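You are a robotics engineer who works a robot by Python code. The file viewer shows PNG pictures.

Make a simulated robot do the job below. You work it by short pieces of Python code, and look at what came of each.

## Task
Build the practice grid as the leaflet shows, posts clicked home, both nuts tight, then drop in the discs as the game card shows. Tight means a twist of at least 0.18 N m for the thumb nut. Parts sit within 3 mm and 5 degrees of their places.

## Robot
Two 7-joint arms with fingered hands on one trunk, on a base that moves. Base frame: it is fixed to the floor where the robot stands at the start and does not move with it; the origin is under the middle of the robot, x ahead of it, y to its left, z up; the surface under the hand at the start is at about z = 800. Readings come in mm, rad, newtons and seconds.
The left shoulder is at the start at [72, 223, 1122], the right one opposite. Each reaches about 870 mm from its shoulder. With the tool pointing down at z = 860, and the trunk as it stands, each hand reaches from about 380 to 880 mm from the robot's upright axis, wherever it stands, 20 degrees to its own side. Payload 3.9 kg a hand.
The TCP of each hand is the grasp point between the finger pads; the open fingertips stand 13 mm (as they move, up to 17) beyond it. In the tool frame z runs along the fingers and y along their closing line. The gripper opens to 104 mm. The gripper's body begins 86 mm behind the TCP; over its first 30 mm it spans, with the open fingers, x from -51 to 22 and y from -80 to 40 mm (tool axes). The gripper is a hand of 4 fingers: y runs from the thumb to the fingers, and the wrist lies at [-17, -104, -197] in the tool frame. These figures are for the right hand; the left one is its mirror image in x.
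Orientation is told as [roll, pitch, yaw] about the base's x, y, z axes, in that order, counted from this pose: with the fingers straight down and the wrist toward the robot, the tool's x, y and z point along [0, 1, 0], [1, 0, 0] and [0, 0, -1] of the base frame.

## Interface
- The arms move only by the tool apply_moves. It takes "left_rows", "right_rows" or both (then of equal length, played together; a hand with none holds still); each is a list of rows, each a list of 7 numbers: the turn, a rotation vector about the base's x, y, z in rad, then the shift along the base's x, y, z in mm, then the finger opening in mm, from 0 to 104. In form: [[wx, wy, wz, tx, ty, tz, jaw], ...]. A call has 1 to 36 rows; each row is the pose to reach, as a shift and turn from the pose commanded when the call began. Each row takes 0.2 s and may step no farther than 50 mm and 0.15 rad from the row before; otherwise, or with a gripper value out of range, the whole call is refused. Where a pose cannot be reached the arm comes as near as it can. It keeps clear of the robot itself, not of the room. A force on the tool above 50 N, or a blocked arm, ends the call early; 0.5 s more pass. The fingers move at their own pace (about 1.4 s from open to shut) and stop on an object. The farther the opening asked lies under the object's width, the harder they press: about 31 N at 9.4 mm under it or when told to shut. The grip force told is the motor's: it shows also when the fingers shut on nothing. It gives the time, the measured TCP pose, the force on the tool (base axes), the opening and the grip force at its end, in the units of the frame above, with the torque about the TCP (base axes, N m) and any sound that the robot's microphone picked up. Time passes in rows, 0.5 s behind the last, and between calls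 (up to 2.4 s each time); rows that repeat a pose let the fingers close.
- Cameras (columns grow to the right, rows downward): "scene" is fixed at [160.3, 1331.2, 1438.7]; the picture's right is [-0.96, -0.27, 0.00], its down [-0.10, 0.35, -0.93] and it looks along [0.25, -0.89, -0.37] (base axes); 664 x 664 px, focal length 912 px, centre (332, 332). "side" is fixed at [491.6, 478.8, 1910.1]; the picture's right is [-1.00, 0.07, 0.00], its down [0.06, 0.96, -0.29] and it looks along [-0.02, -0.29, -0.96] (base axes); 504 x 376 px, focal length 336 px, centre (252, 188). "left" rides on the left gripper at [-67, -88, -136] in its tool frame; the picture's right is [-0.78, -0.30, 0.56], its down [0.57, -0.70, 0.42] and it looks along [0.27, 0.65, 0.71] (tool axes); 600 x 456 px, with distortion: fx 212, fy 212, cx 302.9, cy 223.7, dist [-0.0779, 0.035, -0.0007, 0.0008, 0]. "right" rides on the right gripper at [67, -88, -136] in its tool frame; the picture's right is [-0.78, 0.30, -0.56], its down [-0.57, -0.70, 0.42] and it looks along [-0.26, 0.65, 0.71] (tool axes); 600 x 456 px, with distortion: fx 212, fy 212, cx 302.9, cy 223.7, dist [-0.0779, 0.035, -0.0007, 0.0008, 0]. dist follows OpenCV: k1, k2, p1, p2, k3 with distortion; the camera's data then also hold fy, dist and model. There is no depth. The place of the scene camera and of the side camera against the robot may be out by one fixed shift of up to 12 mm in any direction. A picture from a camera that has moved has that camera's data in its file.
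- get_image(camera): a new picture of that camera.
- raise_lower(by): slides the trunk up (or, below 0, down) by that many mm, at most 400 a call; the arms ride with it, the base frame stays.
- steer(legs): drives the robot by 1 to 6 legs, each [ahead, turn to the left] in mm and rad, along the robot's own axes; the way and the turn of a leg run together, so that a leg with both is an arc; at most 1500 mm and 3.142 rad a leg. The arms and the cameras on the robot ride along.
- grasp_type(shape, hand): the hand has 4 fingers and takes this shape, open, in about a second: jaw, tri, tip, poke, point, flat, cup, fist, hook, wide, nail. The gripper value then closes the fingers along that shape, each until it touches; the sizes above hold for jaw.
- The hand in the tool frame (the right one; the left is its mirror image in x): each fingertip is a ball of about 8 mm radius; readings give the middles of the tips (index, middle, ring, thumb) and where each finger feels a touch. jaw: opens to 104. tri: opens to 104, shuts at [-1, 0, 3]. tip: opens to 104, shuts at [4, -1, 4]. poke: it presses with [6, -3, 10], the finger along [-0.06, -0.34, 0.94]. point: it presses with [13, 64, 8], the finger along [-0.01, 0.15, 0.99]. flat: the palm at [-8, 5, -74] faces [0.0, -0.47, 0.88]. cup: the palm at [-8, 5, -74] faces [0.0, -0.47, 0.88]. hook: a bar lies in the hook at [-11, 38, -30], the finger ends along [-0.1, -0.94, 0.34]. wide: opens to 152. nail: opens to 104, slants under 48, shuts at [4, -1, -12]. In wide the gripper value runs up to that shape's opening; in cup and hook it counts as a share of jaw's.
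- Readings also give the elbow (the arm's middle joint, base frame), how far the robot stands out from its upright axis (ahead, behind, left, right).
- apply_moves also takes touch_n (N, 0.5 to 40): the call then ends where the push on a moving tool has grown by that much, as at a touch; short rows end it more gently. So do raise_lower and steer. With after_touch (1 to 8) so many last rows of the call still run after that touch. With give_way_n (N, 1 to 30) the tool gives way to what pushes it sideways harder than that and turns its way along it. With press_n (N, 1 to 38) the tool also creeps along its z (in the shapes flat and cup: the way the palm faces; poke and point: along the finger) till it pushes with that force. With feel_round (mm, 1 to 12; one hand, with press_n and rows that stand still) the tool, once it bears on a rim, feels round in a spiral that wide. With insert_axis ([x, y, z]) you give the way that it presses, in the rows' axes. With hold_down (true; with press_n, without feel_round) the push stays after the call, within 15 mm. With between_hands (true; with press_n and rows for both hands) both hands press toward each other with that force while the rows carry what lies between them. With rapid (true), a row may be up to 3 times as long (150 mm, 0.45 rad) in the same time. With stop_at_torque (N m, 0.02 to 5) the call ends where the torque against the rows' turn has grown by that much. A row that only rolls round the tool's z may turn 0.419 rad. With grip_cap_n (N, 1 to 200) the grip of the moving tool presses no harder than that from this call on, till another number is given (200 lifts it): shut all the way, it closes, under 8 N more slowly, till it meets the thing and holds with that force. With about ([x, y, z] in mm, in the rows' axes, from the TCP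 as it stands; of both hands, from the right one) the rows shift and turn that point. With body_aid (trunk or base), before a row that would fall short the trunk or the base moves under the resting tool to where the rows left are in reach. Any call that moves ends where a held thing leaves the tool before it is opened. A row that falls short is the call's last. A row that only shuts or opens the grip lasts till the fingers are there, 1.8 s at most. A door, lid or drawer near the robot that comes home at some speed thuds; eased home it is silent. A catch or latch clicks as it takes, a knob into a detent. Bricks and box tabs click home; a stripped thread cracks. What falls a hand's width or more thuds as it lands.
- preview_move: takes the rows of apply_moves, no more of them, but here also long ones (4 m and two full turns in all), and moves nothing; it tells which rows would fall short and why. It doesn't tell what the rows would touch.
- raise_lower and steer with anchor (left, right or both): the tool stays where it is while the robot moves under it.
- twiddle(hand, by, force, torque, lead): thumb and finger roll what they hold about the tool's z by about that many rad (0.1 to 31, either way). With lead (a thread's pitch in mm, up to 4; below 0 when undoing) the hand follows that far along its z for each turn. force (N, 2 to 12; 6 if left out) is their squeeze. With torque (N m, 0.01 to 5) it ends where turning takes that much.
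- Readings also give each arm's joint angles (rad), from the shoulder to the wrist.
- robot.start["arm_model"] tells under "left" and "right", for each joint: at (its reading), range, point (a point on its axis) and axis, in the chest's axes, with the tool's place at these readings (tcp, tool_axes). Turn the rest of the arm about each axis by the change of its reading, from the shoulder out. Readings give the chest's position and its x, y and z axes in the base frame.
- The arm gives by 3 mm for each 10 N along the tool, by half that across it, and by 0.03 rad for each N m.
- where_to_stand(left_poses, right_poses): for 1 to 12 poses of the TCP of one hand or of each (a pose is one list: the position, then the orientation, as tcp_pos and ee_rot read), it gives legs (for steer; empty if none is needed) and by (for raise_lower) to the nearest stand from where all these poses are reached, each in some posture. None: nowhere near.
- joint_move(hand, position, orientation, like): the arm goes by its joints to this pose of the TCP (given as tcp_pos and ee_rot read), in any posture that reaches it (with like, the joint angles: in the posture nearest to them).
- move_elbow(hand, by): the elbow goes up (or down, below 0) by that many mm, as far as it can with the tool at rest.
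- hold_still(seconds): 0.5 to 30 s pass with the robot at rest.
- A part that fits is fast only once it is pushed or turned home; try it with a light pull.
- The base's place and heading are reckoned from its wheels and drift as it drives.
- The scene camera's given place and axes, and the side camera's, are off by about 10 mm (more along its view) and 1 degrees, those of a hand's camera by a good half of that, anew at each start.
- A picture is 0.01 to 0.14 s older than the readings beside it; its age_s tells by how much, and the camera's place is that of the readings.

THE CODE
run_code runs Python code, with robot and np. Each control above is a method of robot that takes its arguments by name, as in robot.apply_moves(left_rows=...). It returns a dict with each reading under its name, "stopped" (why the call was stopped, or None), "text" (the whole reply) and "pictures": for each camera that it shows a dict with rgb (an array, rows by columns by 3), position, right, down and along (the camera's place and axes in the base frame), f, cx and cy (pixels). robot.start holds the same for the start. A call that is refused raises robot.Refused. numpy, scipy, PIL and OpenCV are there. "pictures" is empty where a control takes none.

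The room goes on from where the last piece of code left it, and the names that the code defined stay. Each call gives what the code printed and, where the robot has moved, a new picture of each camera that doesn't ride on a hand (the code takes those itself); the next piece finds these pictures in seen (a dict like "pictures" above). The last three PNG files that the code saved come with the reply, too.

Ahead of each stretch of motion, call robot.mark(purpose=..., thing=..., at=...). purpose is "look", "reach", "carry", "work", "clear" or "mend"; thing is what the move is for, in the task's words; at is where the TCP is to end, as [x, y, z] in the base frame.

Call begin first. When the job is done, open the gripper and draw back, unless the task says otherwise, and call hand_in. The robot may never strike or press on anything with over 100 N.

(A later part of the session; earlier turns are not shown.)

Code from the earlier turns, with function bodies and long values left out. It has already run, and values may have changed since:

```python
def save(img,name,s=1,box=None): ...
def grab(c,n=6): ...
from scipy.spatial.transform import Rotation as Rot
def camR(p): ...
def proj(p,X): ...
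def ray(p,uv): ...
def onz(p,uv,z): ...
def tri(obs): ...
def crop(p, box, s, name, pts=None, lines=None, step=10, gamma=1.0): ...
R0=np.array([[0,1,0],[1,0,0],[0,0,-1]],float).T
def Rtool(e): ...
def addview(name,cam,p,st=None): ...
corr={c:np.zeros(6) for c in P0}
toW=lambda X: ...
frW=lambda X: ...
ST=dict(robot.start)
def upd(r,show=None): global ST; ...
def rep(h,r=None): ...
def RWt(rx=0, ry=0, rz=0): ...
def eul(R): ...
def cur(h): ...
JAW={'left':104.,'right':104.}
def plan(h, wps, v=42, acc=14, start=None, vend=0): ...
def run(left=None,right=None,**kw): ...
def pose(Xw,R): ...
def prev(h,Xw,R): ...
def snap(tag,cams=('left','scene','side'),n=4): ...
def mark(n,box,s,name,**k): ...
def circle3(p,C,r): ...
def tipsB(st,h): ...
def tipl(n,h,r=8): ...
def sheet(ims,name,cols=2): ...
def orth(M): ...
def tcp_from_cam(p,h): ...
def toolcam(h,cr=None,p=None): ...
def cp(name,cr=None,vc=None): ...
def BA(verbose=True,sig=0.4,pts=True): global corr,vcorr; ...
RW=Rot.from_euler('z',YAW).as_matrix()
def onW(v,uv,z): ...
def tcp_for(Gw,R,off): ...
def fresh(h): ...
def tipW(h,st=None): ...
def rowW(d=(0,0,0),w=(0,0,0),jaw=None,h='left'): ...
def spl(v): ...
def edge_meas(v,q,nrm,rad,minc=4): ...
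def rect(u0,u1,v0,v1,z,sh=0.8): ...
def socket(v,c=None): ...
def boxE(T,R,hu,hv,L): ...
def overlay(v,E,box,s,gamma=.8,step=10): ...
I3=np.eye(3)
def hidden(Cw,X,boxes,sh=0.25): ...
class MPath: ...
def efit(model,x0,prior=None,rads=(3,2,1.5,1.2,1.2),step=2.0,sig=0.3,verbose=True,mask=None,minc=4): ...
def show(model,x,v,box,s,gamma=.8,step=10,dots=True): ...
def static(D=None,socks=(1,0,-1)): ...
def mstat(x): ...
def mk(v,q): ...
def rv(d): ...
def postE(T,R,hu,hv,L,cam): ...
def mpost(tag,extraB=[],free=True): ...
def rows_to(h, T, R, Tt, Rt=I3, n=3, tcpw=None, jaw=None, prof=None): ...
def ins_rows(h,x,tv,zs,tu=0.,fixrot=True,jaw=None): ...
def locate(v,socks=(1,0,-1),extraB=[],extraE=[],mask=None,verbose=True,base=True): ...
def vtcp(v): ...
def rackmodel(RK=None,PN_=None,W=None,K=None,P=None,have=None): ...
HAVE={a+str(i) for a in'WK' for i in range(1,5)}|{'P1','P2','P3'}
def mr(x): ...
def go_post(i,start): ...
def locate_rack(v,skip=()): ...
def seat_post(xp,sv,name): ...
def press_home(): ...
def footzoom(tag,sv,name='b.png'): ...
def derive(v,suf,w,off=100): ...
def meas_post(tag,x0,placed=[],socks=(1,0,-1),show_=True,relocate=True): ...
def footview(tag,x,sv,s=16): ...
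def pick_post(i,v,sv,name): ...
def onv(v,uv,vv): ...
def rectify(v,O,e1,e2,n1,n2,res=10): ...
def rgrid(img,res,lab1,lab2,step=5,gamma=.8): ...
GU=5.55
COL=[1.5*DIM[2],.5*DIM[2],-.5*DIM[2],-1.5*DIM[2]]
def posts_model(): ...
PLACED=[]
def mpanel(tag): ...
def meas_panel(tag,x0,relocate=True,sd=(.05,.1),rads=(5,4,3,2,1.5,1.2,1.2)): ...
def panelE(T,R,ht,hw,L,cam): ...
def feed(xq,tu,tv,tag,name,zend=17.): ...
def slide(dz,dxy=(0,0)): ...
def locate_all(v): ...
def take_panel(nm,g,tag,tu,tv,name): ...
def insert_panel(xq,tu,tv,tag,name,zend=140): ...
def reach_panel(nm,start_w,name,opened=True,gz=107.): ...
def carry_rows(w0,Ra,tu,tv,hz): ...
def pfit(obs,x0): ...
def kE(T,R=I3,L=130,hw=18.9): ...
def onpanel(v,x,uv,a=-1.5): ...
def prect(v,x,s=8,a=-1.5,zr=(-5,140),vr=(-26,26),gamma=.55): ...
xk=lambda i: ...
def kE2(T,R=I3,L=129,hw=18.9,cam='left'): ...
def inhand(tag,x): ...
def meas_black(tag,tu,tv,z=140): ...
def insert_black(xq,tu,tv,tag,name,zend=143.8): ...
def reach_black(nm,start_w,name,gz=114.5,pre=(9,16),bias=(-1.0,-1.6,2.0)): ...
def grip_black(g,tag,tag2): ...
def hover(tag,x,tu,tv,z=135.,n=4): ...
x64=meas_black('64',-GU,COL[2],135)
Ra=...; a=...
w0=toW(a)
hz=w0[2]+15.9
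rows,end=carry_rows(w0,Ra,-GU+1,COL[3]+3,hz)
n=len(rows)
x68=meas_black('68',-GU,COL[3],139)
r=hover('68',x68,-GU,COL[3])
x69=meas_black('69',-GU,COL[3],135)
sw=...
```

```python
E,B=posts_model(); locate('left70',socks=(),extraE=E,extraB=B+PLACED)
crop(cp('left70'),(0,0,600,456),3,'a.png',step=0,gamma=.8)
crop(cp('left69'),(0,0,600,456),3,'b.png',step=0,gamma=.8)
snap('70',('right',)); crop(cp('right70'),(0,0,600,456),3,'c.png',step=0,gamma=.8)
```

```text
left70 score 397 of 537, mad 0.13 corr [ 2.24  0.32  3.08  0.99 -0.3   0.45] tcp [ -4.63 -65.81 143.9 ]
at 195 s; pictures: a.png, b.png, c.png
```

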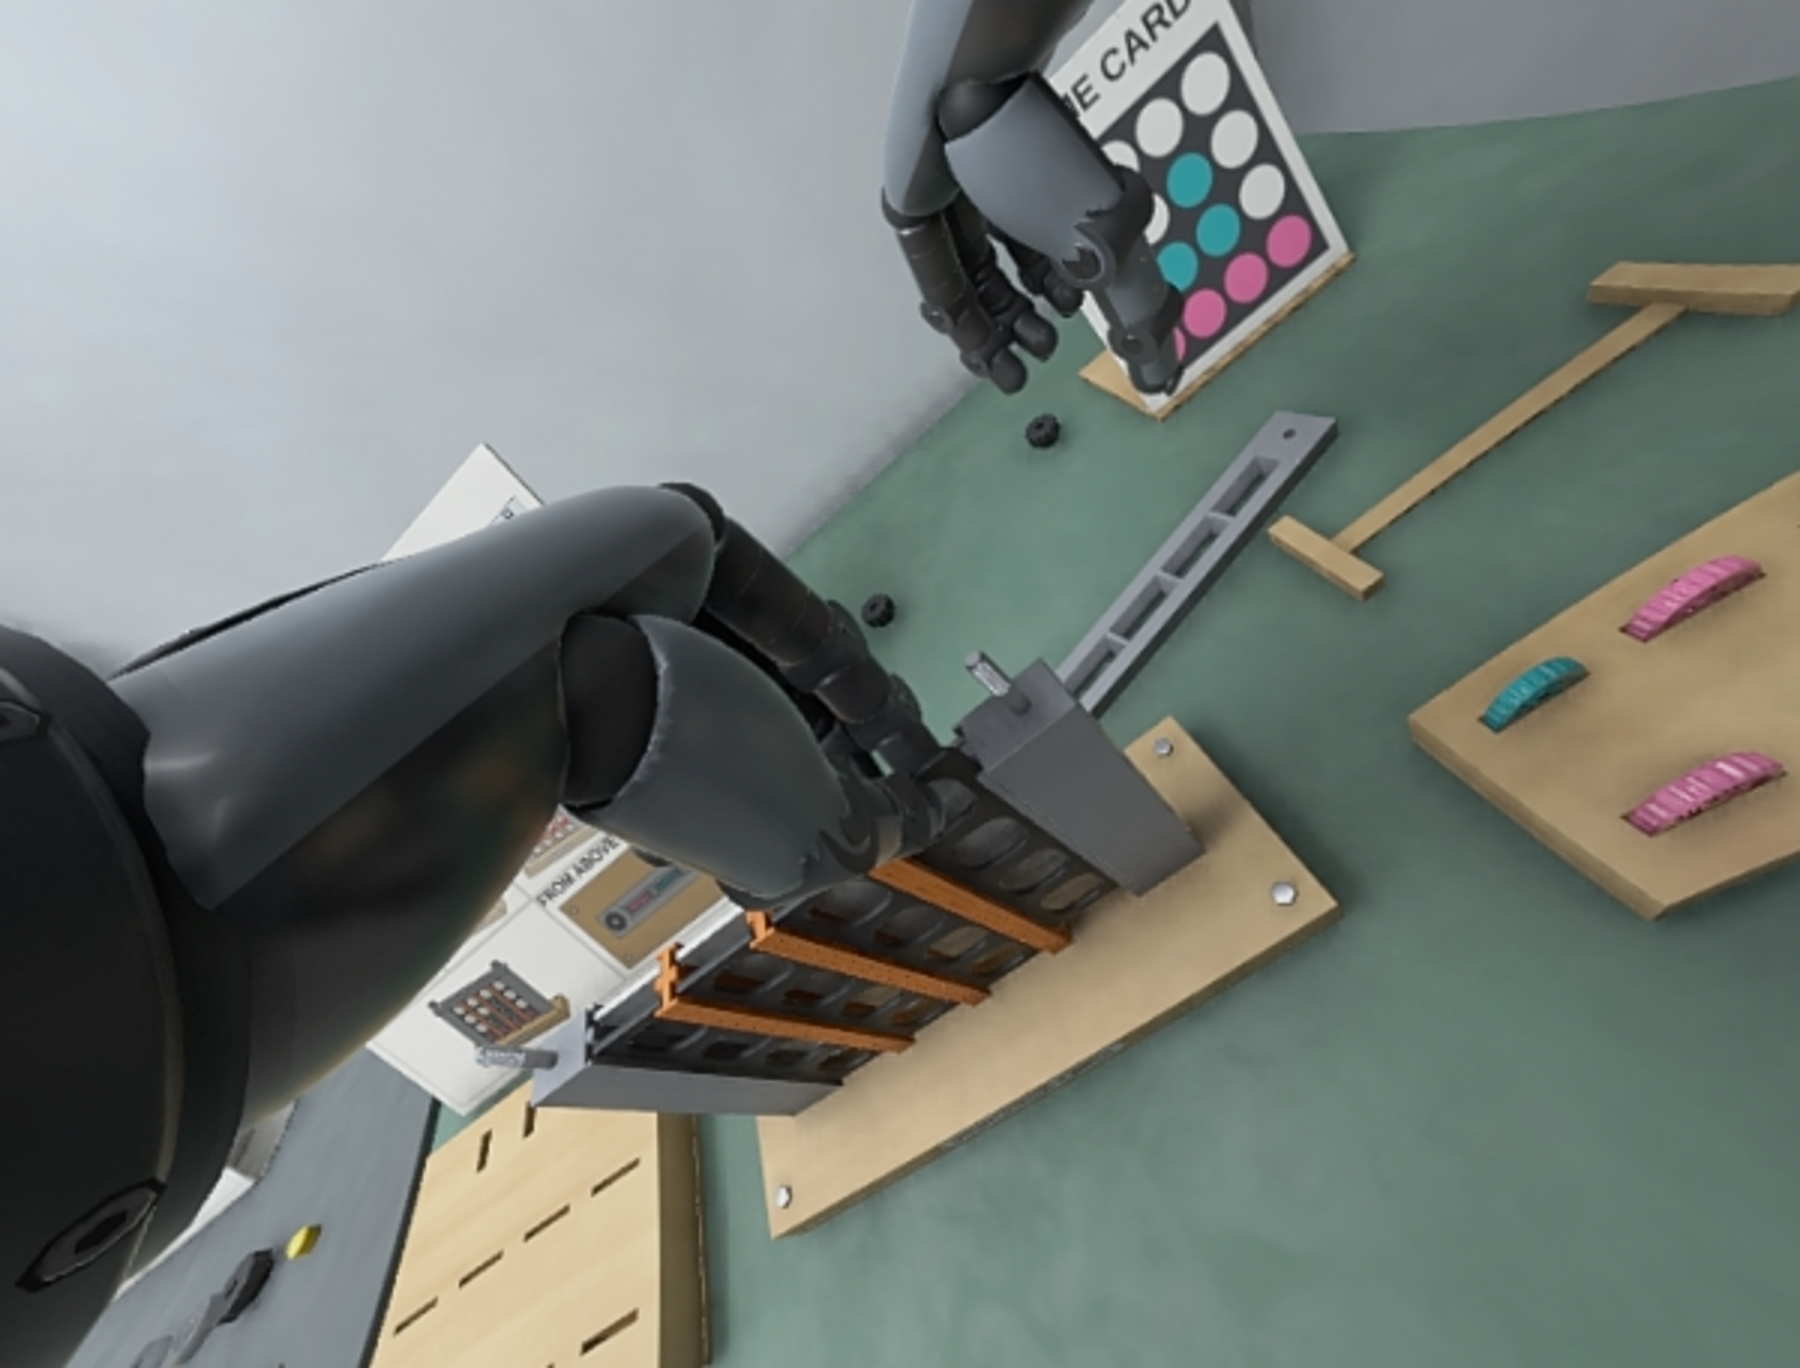

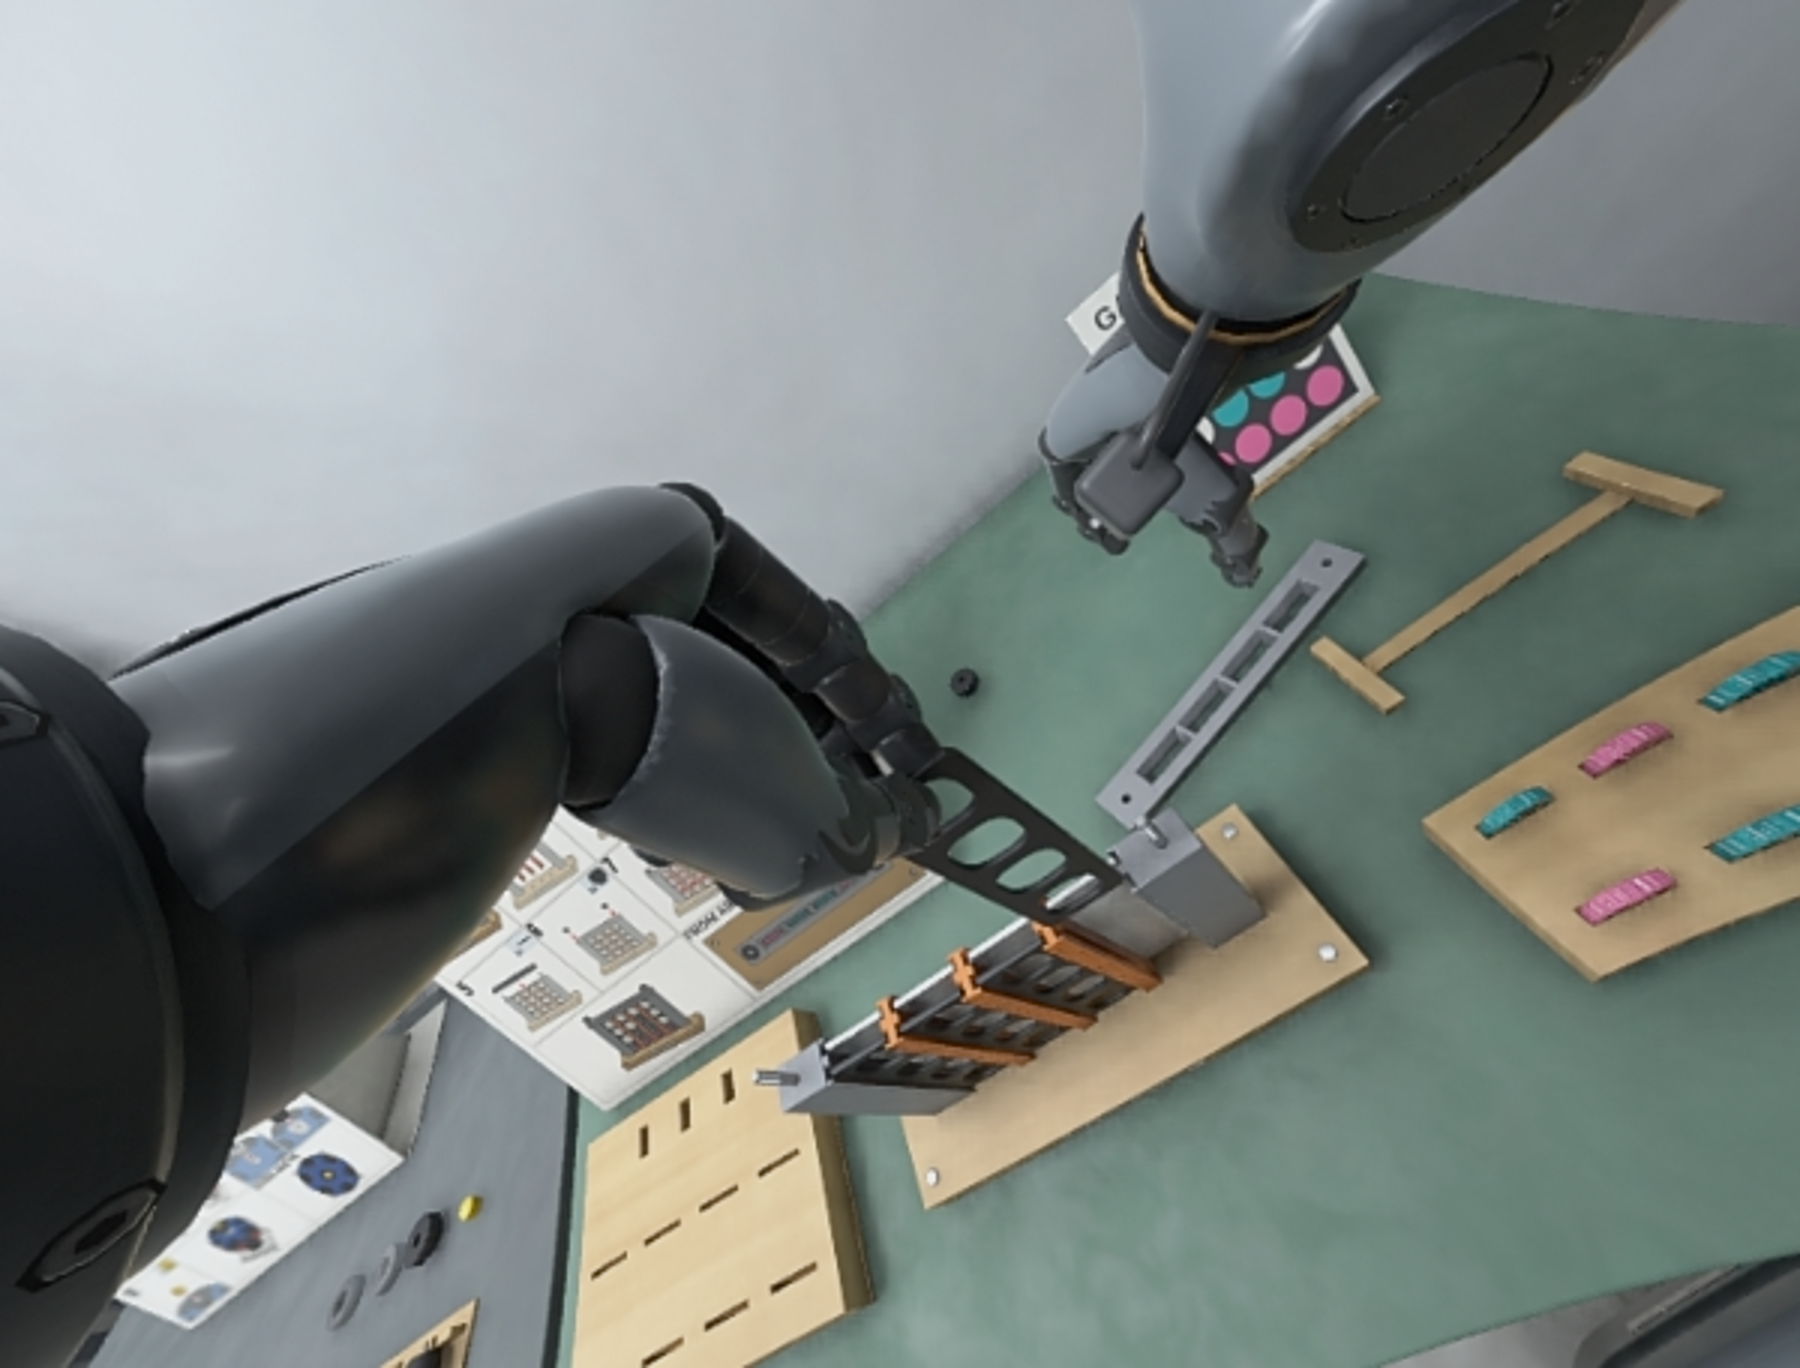

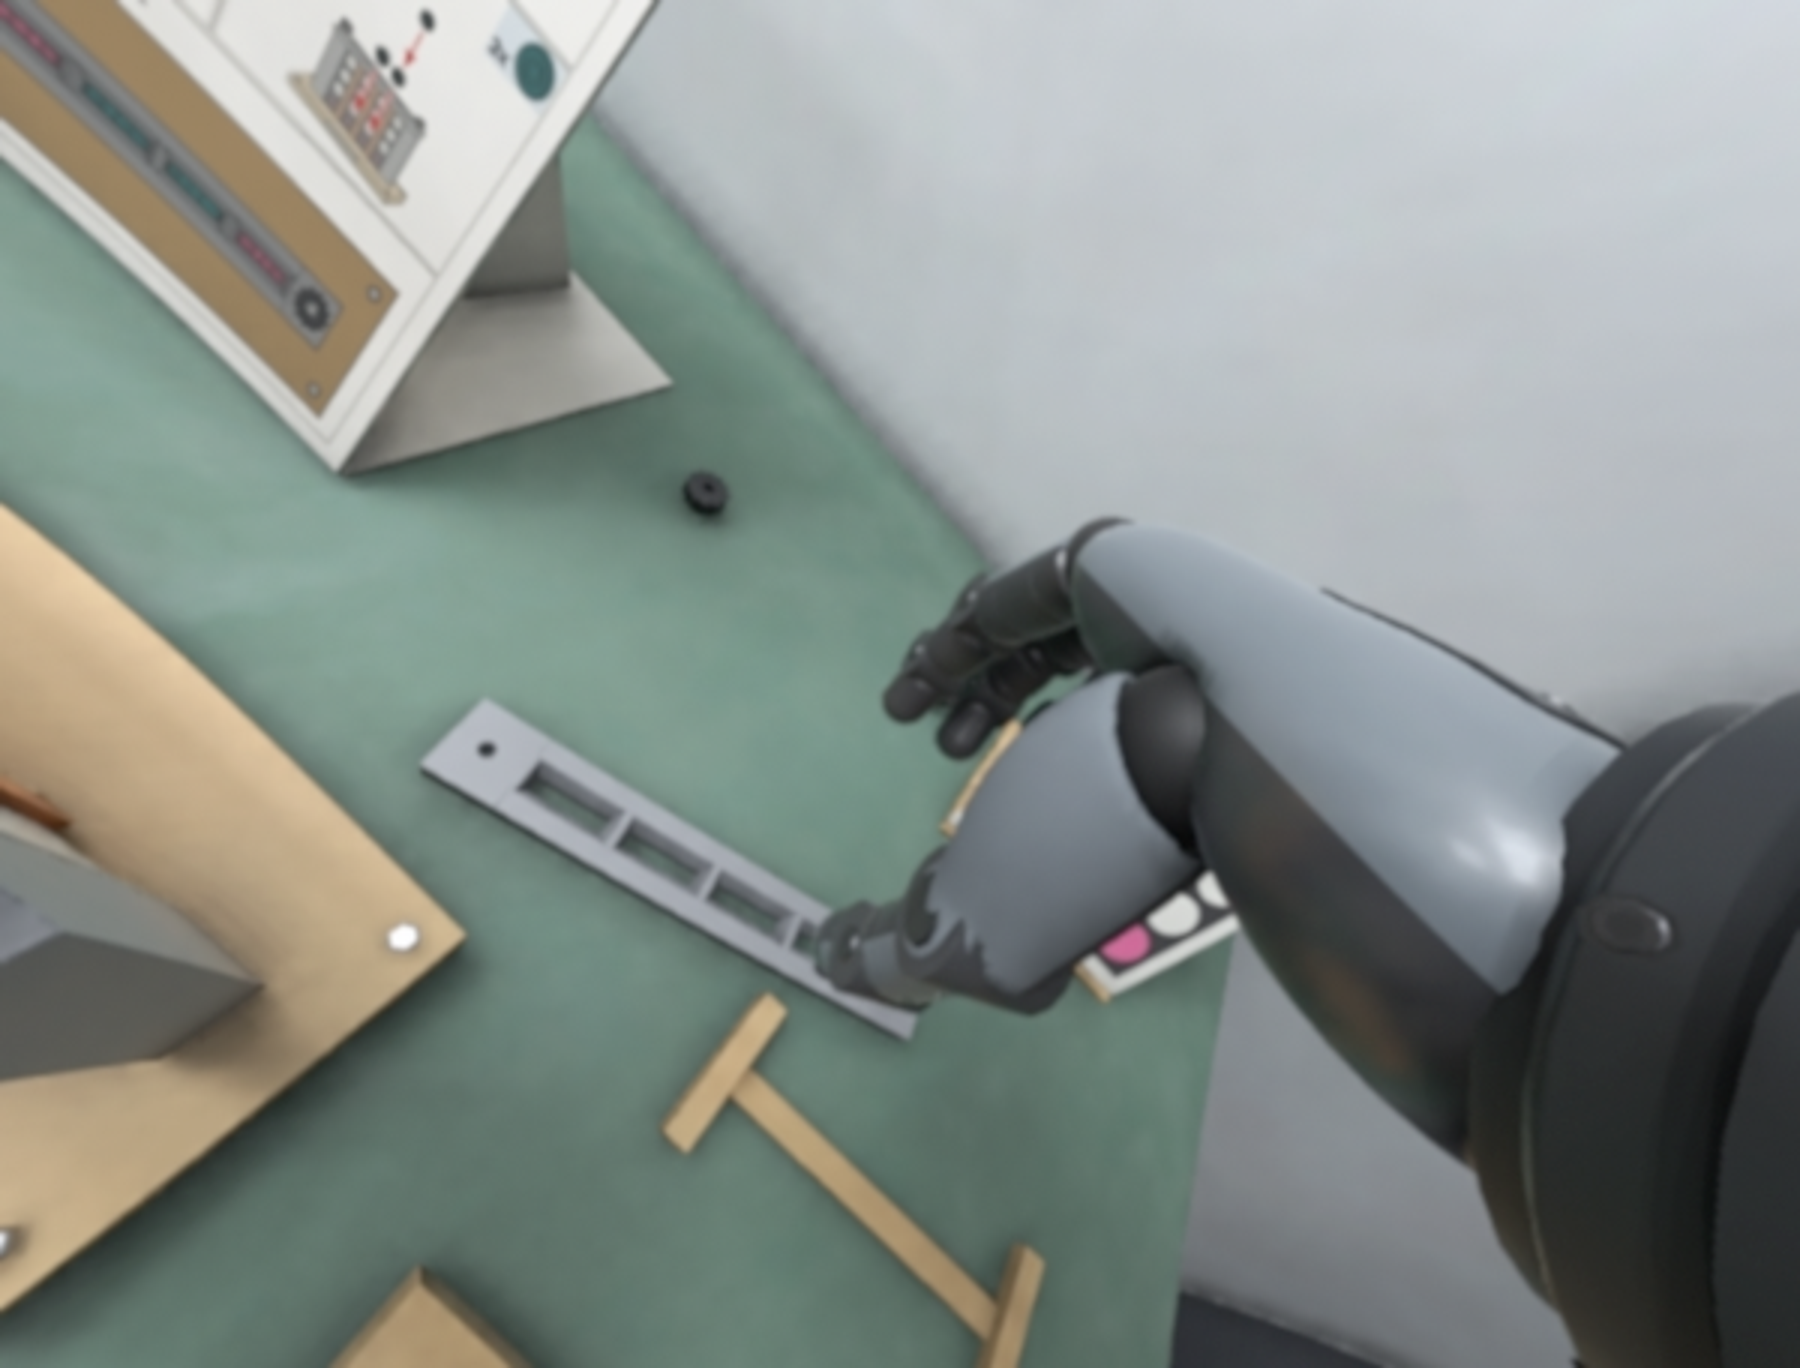

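```python
E,B=posts_model()
for t in ('60','65'):
    locate('left'+t,socks=(),extraE=E,extraB=B+PLACED)
VS=['left50','left53','left57','left60','left64','left65','left69','left70','left49']
def railE(x,bottom=True):
    T=np.array([x[0],x[1],x[2]]);R=rv([0,0,x[3]]);hw,hl,th=x[4:7]; c=lambda a,b,z=0:T+R@np.array([a,b,z])
    E=[(c(hw,-hl+3),c(hw,hl-3)),(c(-hw,-hl+3),c(-hw,hl-3)),(c(-hw+3,hl),c(hw-3,hl)),(c(-hw+3,-hl),c(hw-3,-hl))]
    if bottom: E+=[(c(-hw,-hl+3,-th),c(-hw,hl-3,-th))]
    return E
def mr(x):
    return {v:cp(v) for v in VS},[(v,A,B) for v in VS for A,B in railE(x)],static()[1]+posts_model()[1]+PLACED
x0=np.array([124.5,-189,-10.3,15,17,117.5,10])
xr=efit(mr,x0,prior=lambda x:(x-x0)/5,rads=(2.5,2,1.5,1.2,1.2)); print(xr,efit.sd)
ims=[]
for v in ['left50','left60','left69','left70']:
    q=proj(cp(v),frW(xr[:3]))[0].round(); ims.append(show(mr,xr,v,(q[0]-70,q[1]-70,q[0]+80,q[1]+70),6))
sheet(ims,'a.png')
```

```text
left60 score 338 of 482, mad 0.15 corr [2.24 1.71 3.2  1.08 0.17 0.04] tcp [ -5.17  20.14 143.63]
left65 score 368 of 498, mad 0.14 corr [ 1.16  0.84  3.9   0.35 -0.64  0.67] tcp [ -6.4  -23.75 144.07]
left49 n 129 mad 0.08 {}
left50 n 137 mad 0.03 {}
left53 n 38 mad 0.05 {}
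left57 n 135 mad 0.03 {}
left60 n 73 mad 0.06 {}
left64 n 131 mad 0.03 {}
left65 n 98 mad 0.03 {}
left69 n 130 mad 0.04 {}
left70 n 112 mad 0.07 {}
[ 124.71 -189.59  -10.36   15.07   17.14  117.92   11.41] [0.1  0.09 0.15 0.02 0.03 0.08 0.09]
at 195 s; pictures: a.png
```

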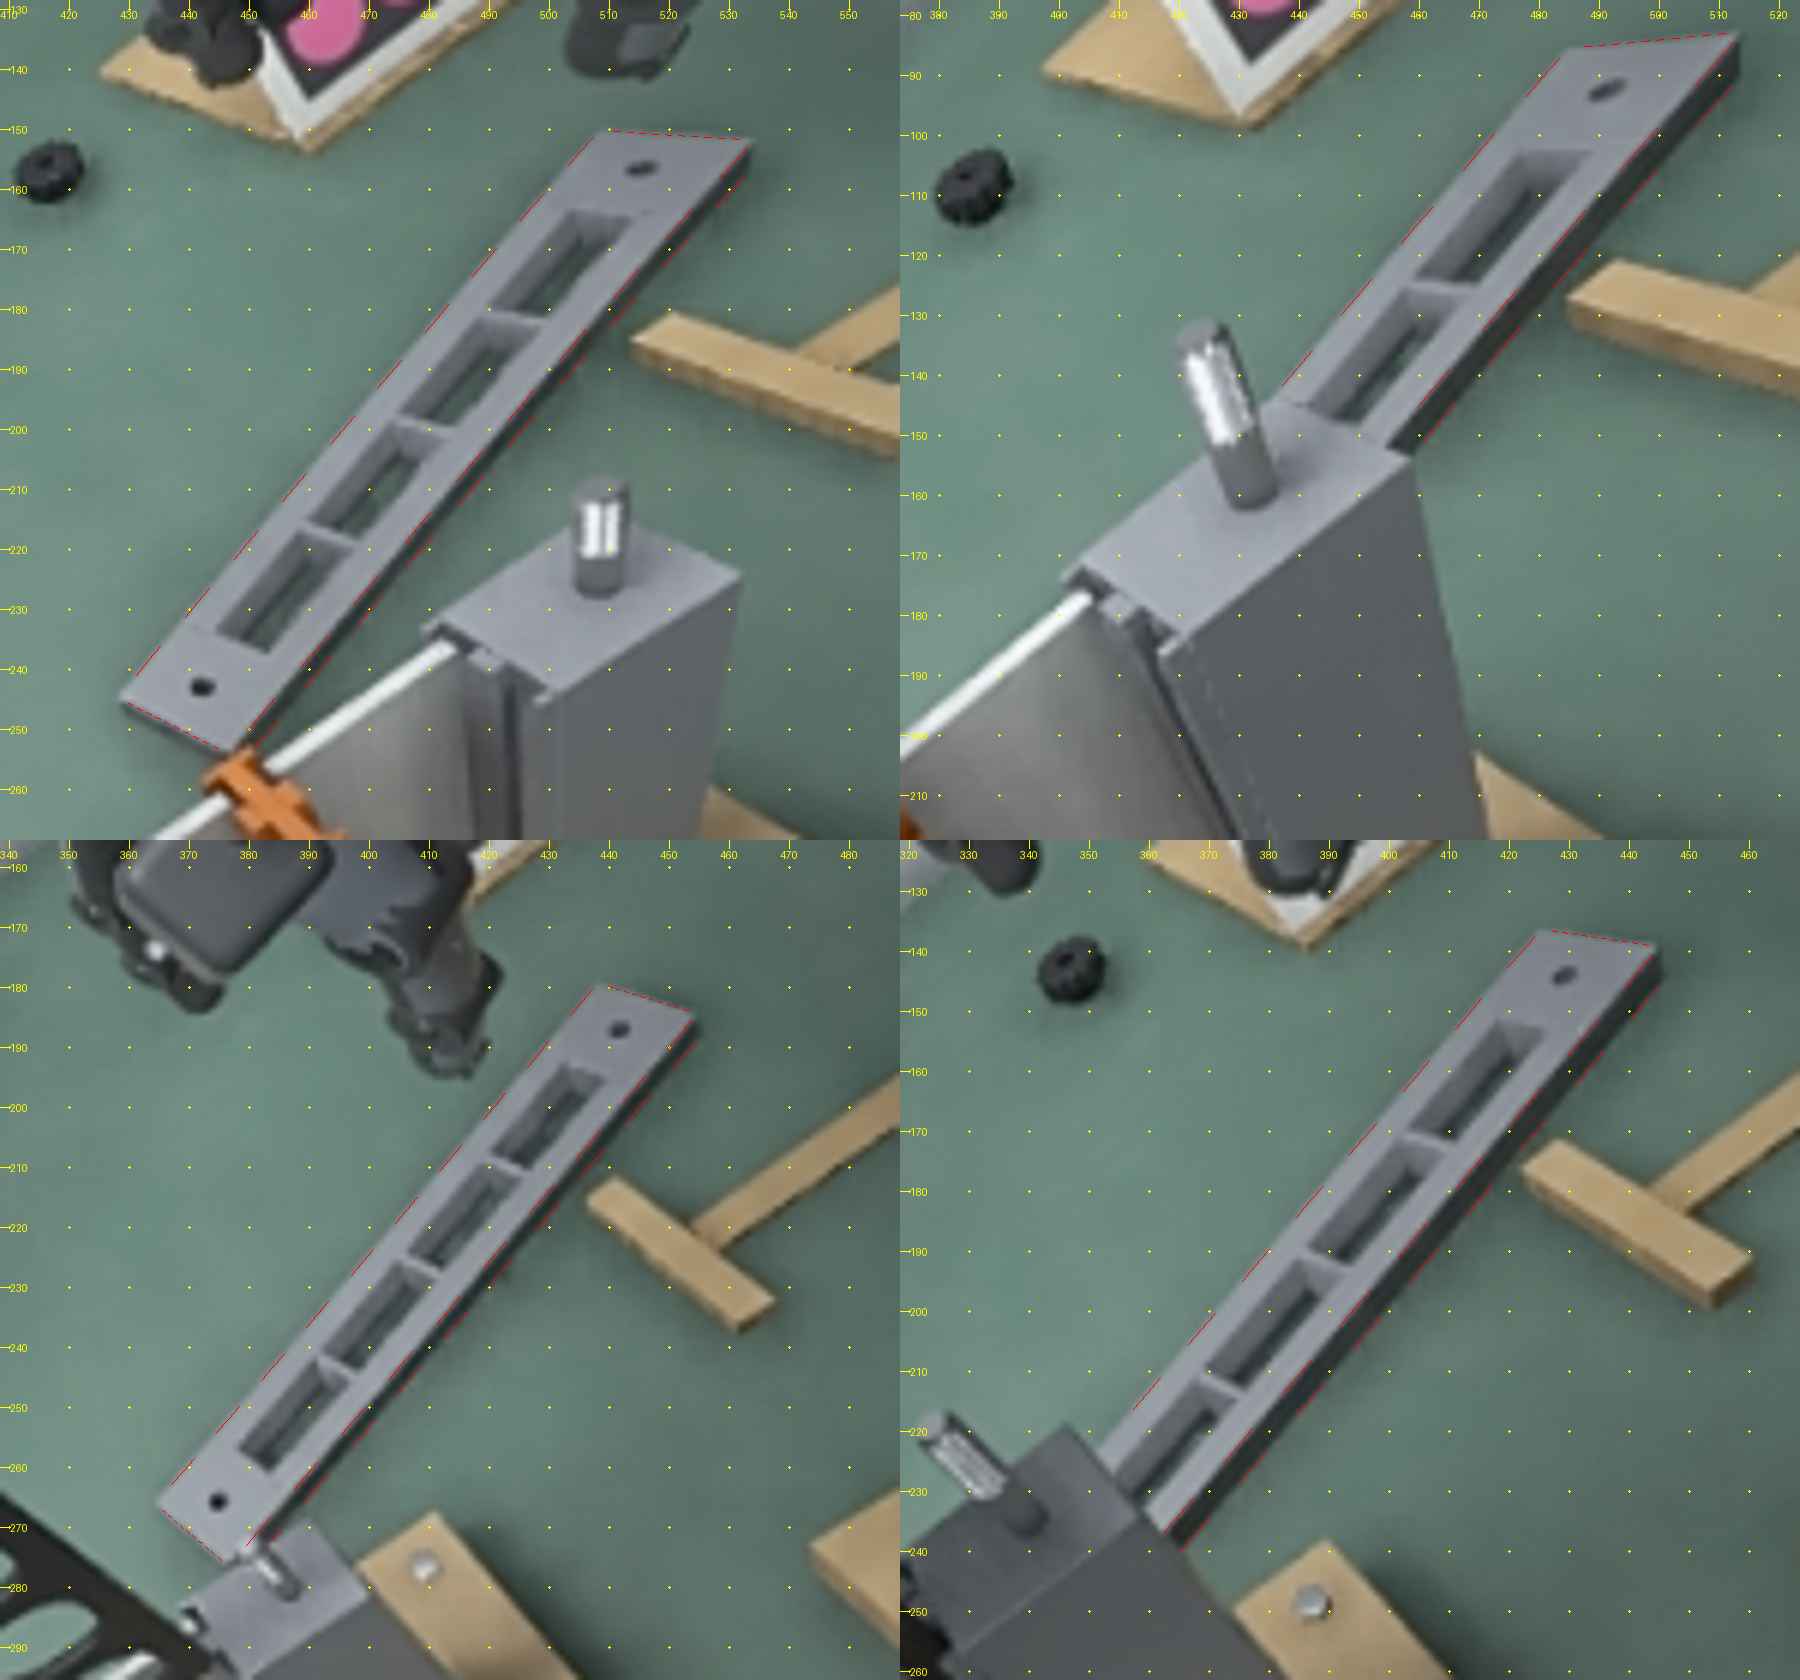

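```python
Rr=rv([0,0,xr[3]]); e1=-Rr[:,1]; e2=-Rr[:,0]
ims=[]
for v in ['left50','left57','left64','left69']:
    ims.append(rectify(v,xr[:3]-125*e1-25*e2,e1,e2,250,90,7).astype(float))
avg=np.mean(ims,0).astype(np.uint8)
sheet([rgrid(avg,7,lambda i:125-i,lambda j:25-j,step=10)],'a.png',cols=1)
for nm,obs in dict(c1=[('left50',(513.7,184.8)),('left69',(436.2,215.3)),('left70',(422.7,175.5)),('left60',(484.7,126.7))],
                   c2=[('left50',(519.7,180.2)),('left69',(440.2,211.5)),('left70',(428,171.2)),('left60',(492.7,120.5))],
                   c3=[('left69',(461,235)),('left70',(454,196.5))],c4=[('left69',(467.5,232)),('left70',(461,191.5))]).items():
    X,res=tri([(cp(v),np.array(uv)) for v,uv in obs]); w=toW(X); print(nm,w,'rail coords',(w-xr[:3])@Rr,res)
N1=np.array([273.5,-32,-10]);N2=np.array([312,-210.5,-10])
ims=[]
for N in(N1,N2):
    for v in ['left50','left57','left60','left65','left70','scene70']:
        q=proj(cp(v),frW(N))[0].round(); ims.append(crop(cp(v),(q[0]-13,q[1]-13,q[0]+13,q[1]+13),12,None,gamma=.5,step=5))
sheet(ims,'b.png',cols=6)
```

```text
c1 [ 110.96 -241.17  -12.81] rail coords [-26.68 -46.23  -2.45] [array([0.3, 0.1]), array([-0. , -0.3]), array([-0.3,  0.3]), array([ 0.2, -0. ])]
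c2 [ 110.62 -251.07  -11.32] rail coords [-29.58 -55.71  -0.96] [array([0.2, 0.3]), array([ 0.4, -0. ]), array([-0.2, -0.1]), array([-0.7,  0. ])]
c3 [  55.66 -244.2   -21.28] rail coords [-80.86 -34.78 -10.93] [array([ 0.4, -0. ]), array([-0.5,  0.1])]
c4 [  51.33 -252.52  -14.66] rail coords [-87.21 -41.69  -4.3 ] [array([ 0., -0.]), array([-0.,  0.])]
at 195 s; pictures: a.png, b.png
```

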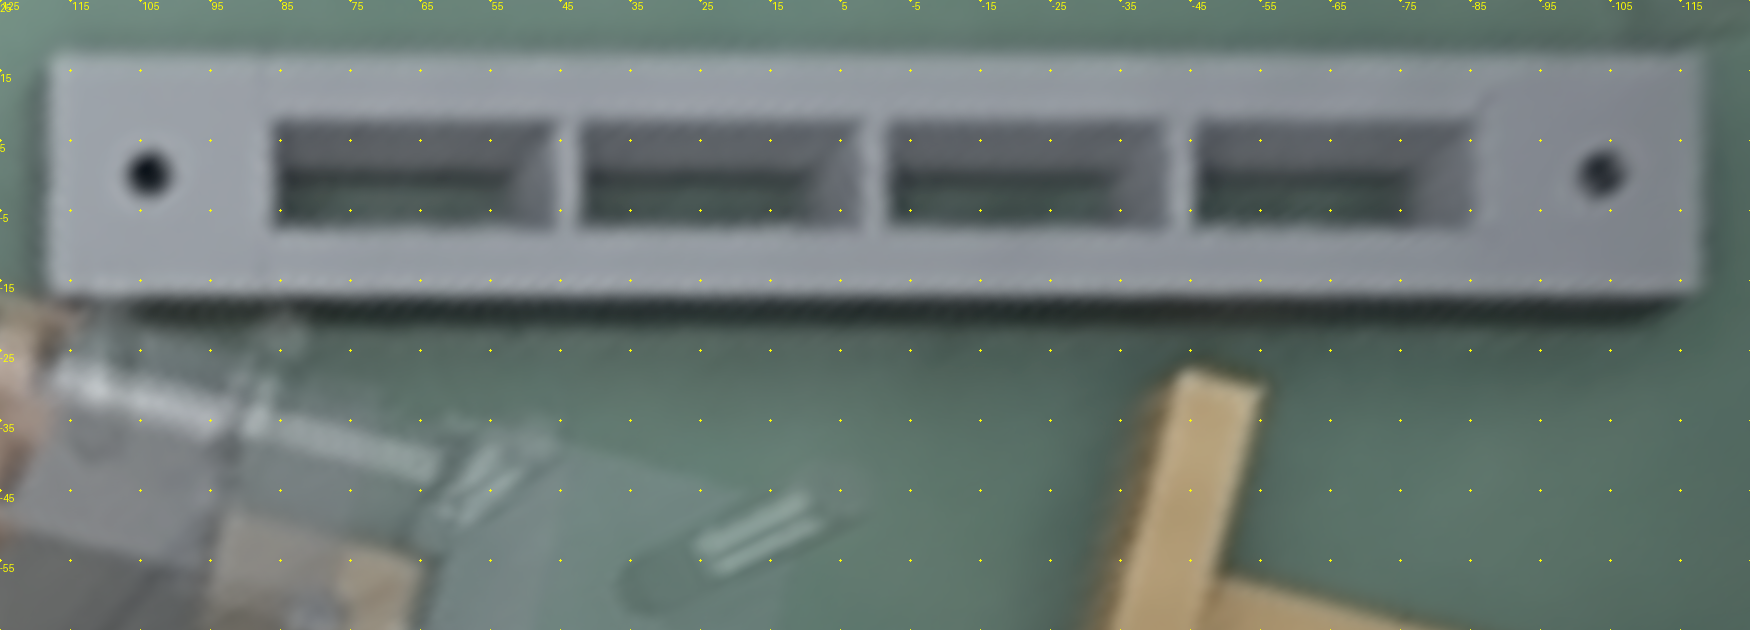

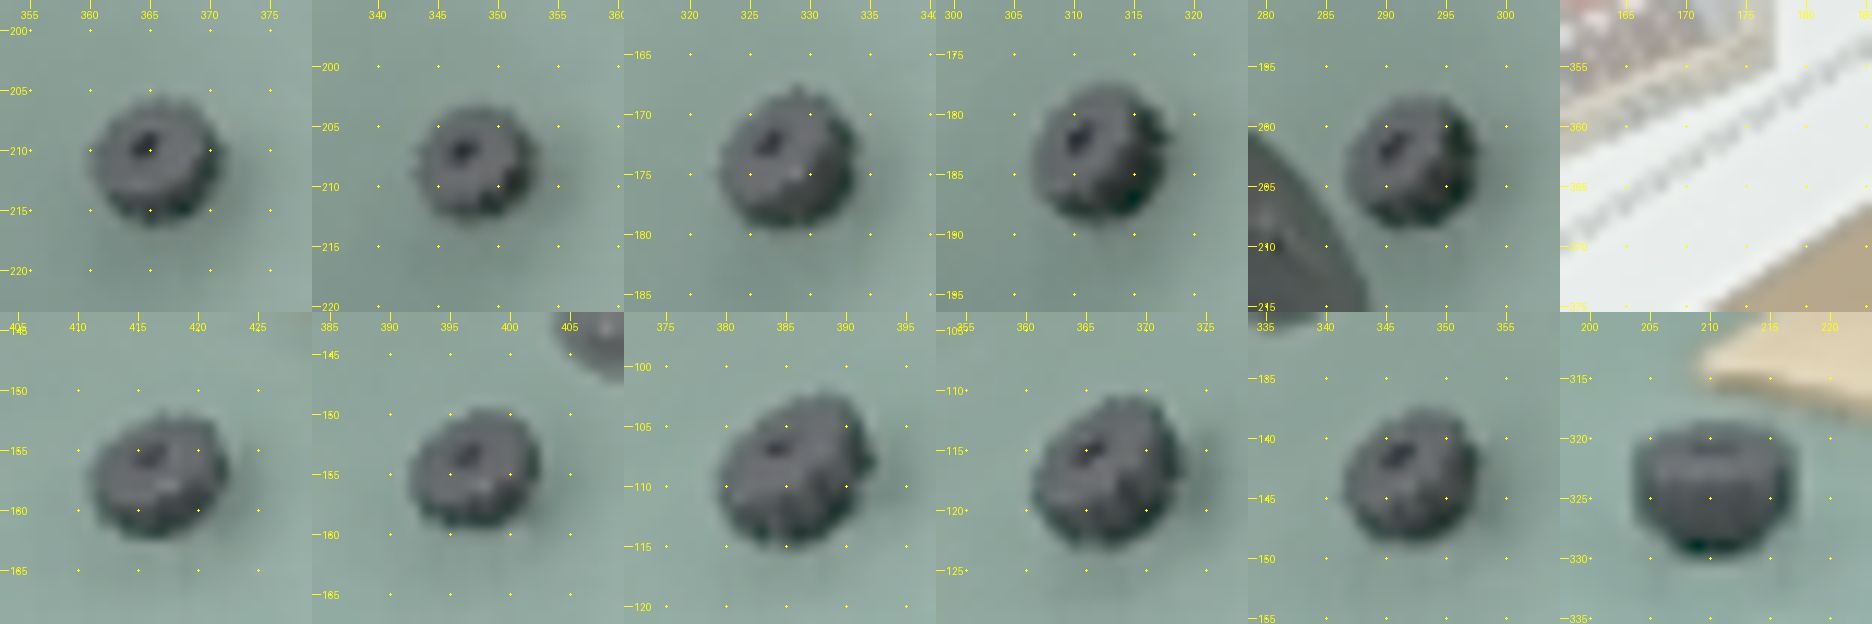

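```python
def triW(obs,nm=''):
    X,res=tri([(cp(v),np.array(uv,float)) for v,uv in obs]); w=toW(X); print(nm,w,[r.tolist() for r in res]); return w
N1=triW([('left50',(364.6,209.6)),('left57',(347.1,207)),('left60',(326.5,172.3)),('left65',(310.3,182)),('left70',(290.6,201.6))],'N1')
N2=triW([('left50',(416,155.4)),('left57',(396.5,153.3)),('left60',(384.1,106.9)),('left65',(365.2,115.2)),('left70',(345.9,141.3)),('scene70',(210.4,320.7))],'N2')
print(corr); print(ST['right_fingertips'],ST['right_joint angles'],ST['right_elbow']); rep('right')
def circ(c,r,n=16,R=I3):
    t=np.linspace(0,2*np.pi,n+1); P=np.array(c,float)+np.c_[r*np.cos(t),r*np.sin(t),0*t]@R.T; return [(P[i],P[i+1]) for i in range(n)]
def ball(v,c,r):
    p=cp(v); d=c-toW(p['position']); d/=np.linalg.norm(d); a=np.cross(d,[0,0,1]); a/=np.linalg.norm(a); b=np.cross(d,a); return circ(c,r,12,np.c_[a,b,d])
ims=[]
for v in ['left70','left60','left50']:
    tp=tipW('right'); q=proj(cp(v),frW(tp.mean(0)))[0].round()
    ims.append(overlay(v,sum([ball(v,t,8) for t in tp],[]),(q[0]-50,q[1]-40,q[0]+75,q[1]+30),5,gamma=.6))
q=proj(cp('scene70'),frW(tp.mean(0)))[0].round(); ims.append(overlay('scene49',sum([ball('scene49',t,8) for t in tp],[]),(q[0]-50,q[1]-40,q[0]+75,q[1]+30),5,gamma=.6))
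sheet(ims,'a.png')
ims=[]
for v,s in [('left70',-1),('left65',-1),('left60',-1),('left69',-1),('scene70',-1),('left70',1),('left65',1),('left51',1),('left59',1),('scene70',1)]:
    q=proj(cp(v),frW((0,s*103.5,146)))[0].round()
    ims.append(overlay(v,circ((0,s*103.5,158.8),2.5,10)+circ((0,s*103.5,132.08),2.5,10),(q[0]-19,q[1]-19,q[0]+19,q[1]+19),10,gamma=.9,step=5))
sheet(ims,'b.png',cols=5)
```

```text
N1 [276.21 -32.22  -6.24] [[-0.0, 0.1], [-0.0, 0.0], [0.1, -0.0], [0.0, -0.1], [-0.1, -0.0]]
N2 [ 313.13 -211.05   -5.55] [[0.1, 0.4], [-0.1, 0.2], [0.3, -0.4], [0.1, -0.2], [-0.1, 0.1], [-0.4, -0.3]]
{'scene': array([ 0.01, -0.01,  0.01,  4.05, -3.12,  5.13]), 'side': array([  0.  ,  -0.01,  -0.01,  -6.01, -12.72,  10.96]), 'left': array([-0.  ,  0.  , -0.01,  2.3 ,  4.91,  2.48]), 'right': array([-0.  , -0.  ,  0.  ,  4.28, -2.17,  1.36])}
[[9.7, 35.8, 4.6], [-11.0, 36.2, 3.7], [-33.7, 35.8, -0.8], [0.1, -36.6, 2.5]] [1.363, 1.019, -1.141, 1.691, -2.023, 1.216, -2.217] [322.6, -391.2, 1153.7]
t 194.9 stopped: None | right W [ 126.9 -197.   128.5] rot [-0.11 -0.23 15.31] F [ 0.3  0.1 -0.6] T [ 0.   -0.01 -0.02] open 57.3 grip 0.0
   tips [[9.7, 35.8, 4.6], [-11.0, 36.2, 3.7], [-33.7, 35.8, -0.8], [0.1, -36.6, 2.5]] {"left joints allow a turn about the tool's z of": [0.524, -0.349], "right joints allow a turn about the tool's z of": [2.443, -0.524], 'left_touch': [[-7.5, 1.0, 3.9], [10.6, 0.1, 3.7], None, [0.3, -2.9, 3.2]], 'heard': 'snap', 'stopped in row 6 (left hand)': "the force on the tool changed by as much as was asked; the commanded pose now lies on the row's line, as far along as the tool got", 'stopped in row 5 (left hand)': "the force on the tool changed by as much as was asked; the commanded pose now lies on the row's line, as far along as the tool got", 'left_mean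 force': [-0.35, -0.45, 0.08], 'right_mean force': [0.02, 0.12, -0.21], 'stopped in row 3 (left hand)': "the force on the tool changed by as much as was asked; the commanded pose now lies on the row's line, as far along as the tool got"}
at 195 s; pictures: a.png, b.png
```

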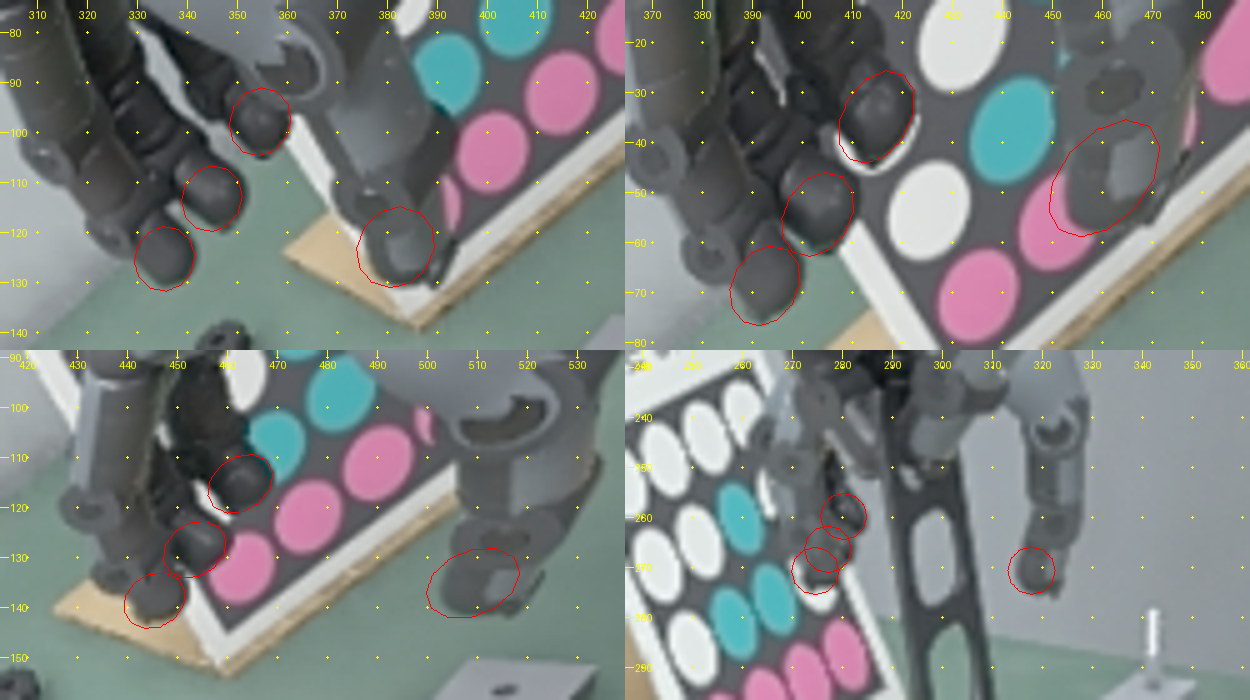

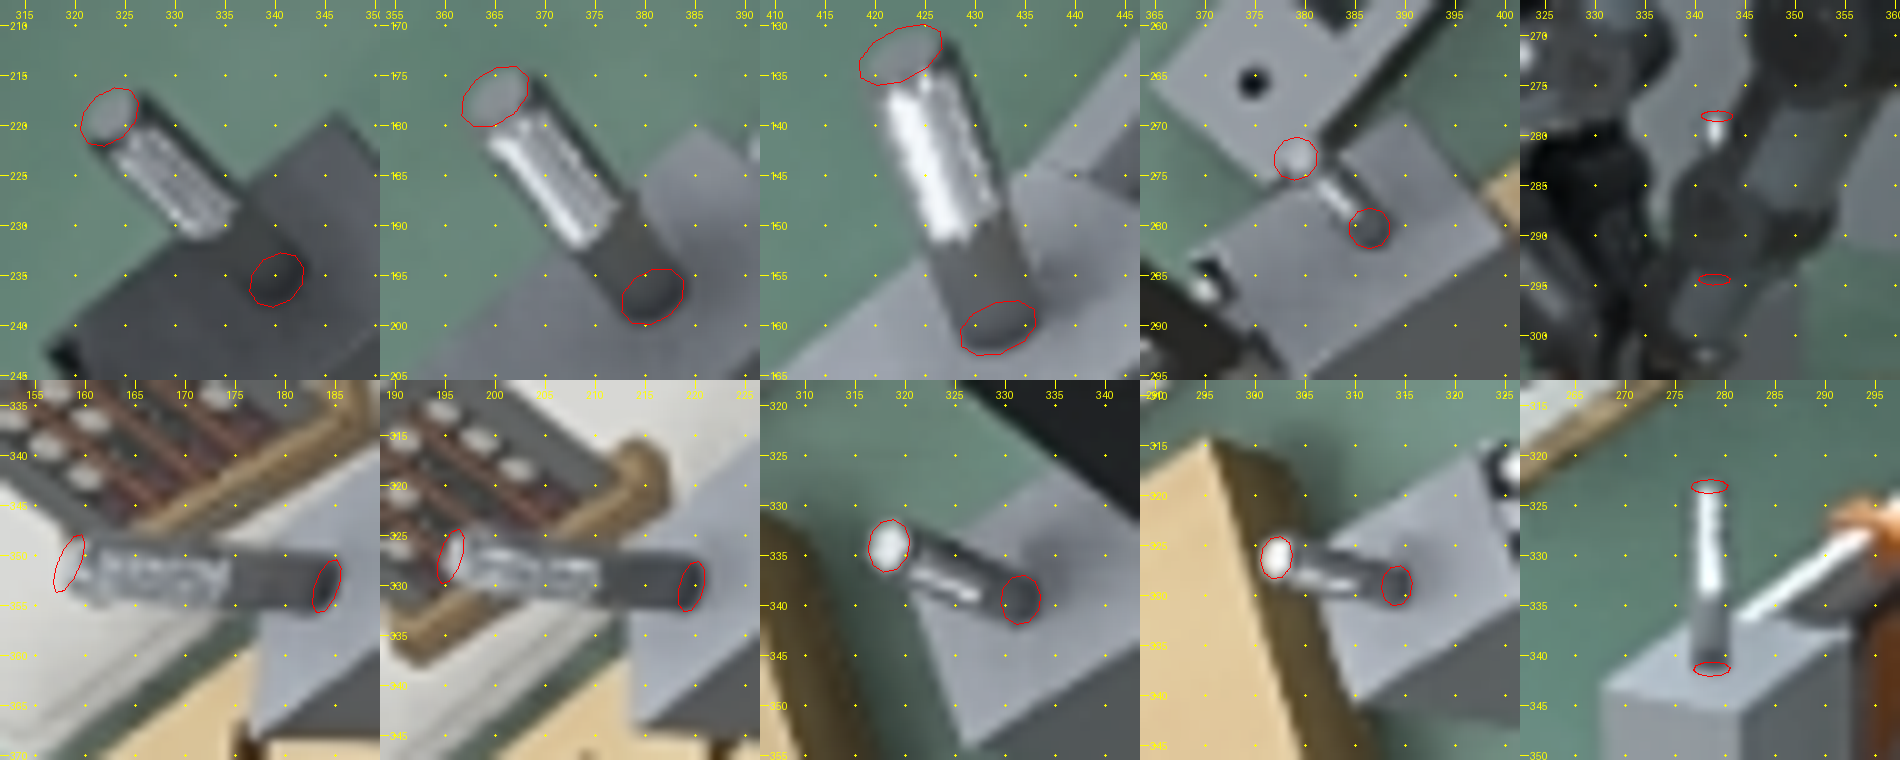

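```python
def Rh(yaw=0,pitch=0,roll=0): return RW@rv([0,0,yaw])@rv([roll,pitch,0])@R0
SV=103.6
gr=xr[:3]+Rr@np.array([0,-7,0]); gr[2]=-3
robot.mark(purpose='reach',thing='grey top rail',at=frW((gr[0],gr[1],-8)).tolist())
r=upd(robot.grasp_type(shape='tri',hand='right'),'right'); JAW['right']=float(min(104,r['right_opening']))
w0=np.array([-4.6,-65.6,144.]); pre=[rowW(jaw=9),rowW(jaw=16)]; JAW['left']=16.
Lp=np.array([-10,195,165.])
bl=plan('left',[dict(p=frW(w0+[0,0,48]),r=22,v=24),dict(p=frW((-10,115,197)),r=50,jaw=30),dict(p=frW(Lp),R=Rh(-28,-3),jaw=36)],v=42,acc=12,start=(frW(w0),cur('left')[1]))
br=plan('right',[dict(p=frW(gr+[0,0,30]),R=Rh(15.07,-1.8),jaw=50,r=10),dict(p=frW(gr),v=12)],v=24,acc=8,start=cur('right'))
hold=[0,0,0,0,0,0,JAW['right']]
L=pre+bl; Rr_=[hold]*(len(L)-len(br))+br
print(len(L),len(br))
pv=robot.preview_move(left_rows=L,right_rows=Rr_); print(pv['text'])
```

```text
t 195.8 stopped: None | right W [ 126.9 -197.1  128.5] rot [-0.11 -0.34 15.31] F [ 0.  -0.2 -0.1] T [ 0.   -0.01 -0.01] open 103.0 grip 0.1
   tips [[12.3, 58.5, 3.3], [-11.4, 58.7, 4.1], [-30.2, -6.6, -49.1], [-0.4, -59.6, 1.1]] {'left_touch': [[-7.8, 1.6, 2.4], [10.6, -0.4, 2.9], None, [-0.6, -1.6, 3.2]]}
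15 10
every row is in reach
left fingertips at the last pose, as now bent (base frame): [[538.0, 328.0, 983.0], [548.0, 343.0, 983.0], [549.0, 367.0, 1051.0], [530.0, 343.0, 984.0]]
right fingertips at the last pose, as now bent (base frame): [[661.0, -53.0, 818.0], [664.0, -76.0, 817.0], [599.0, -102.0, 868.0], [545.0, -77.0, 816.0]]
at 196 s; pictures: scene, side
```

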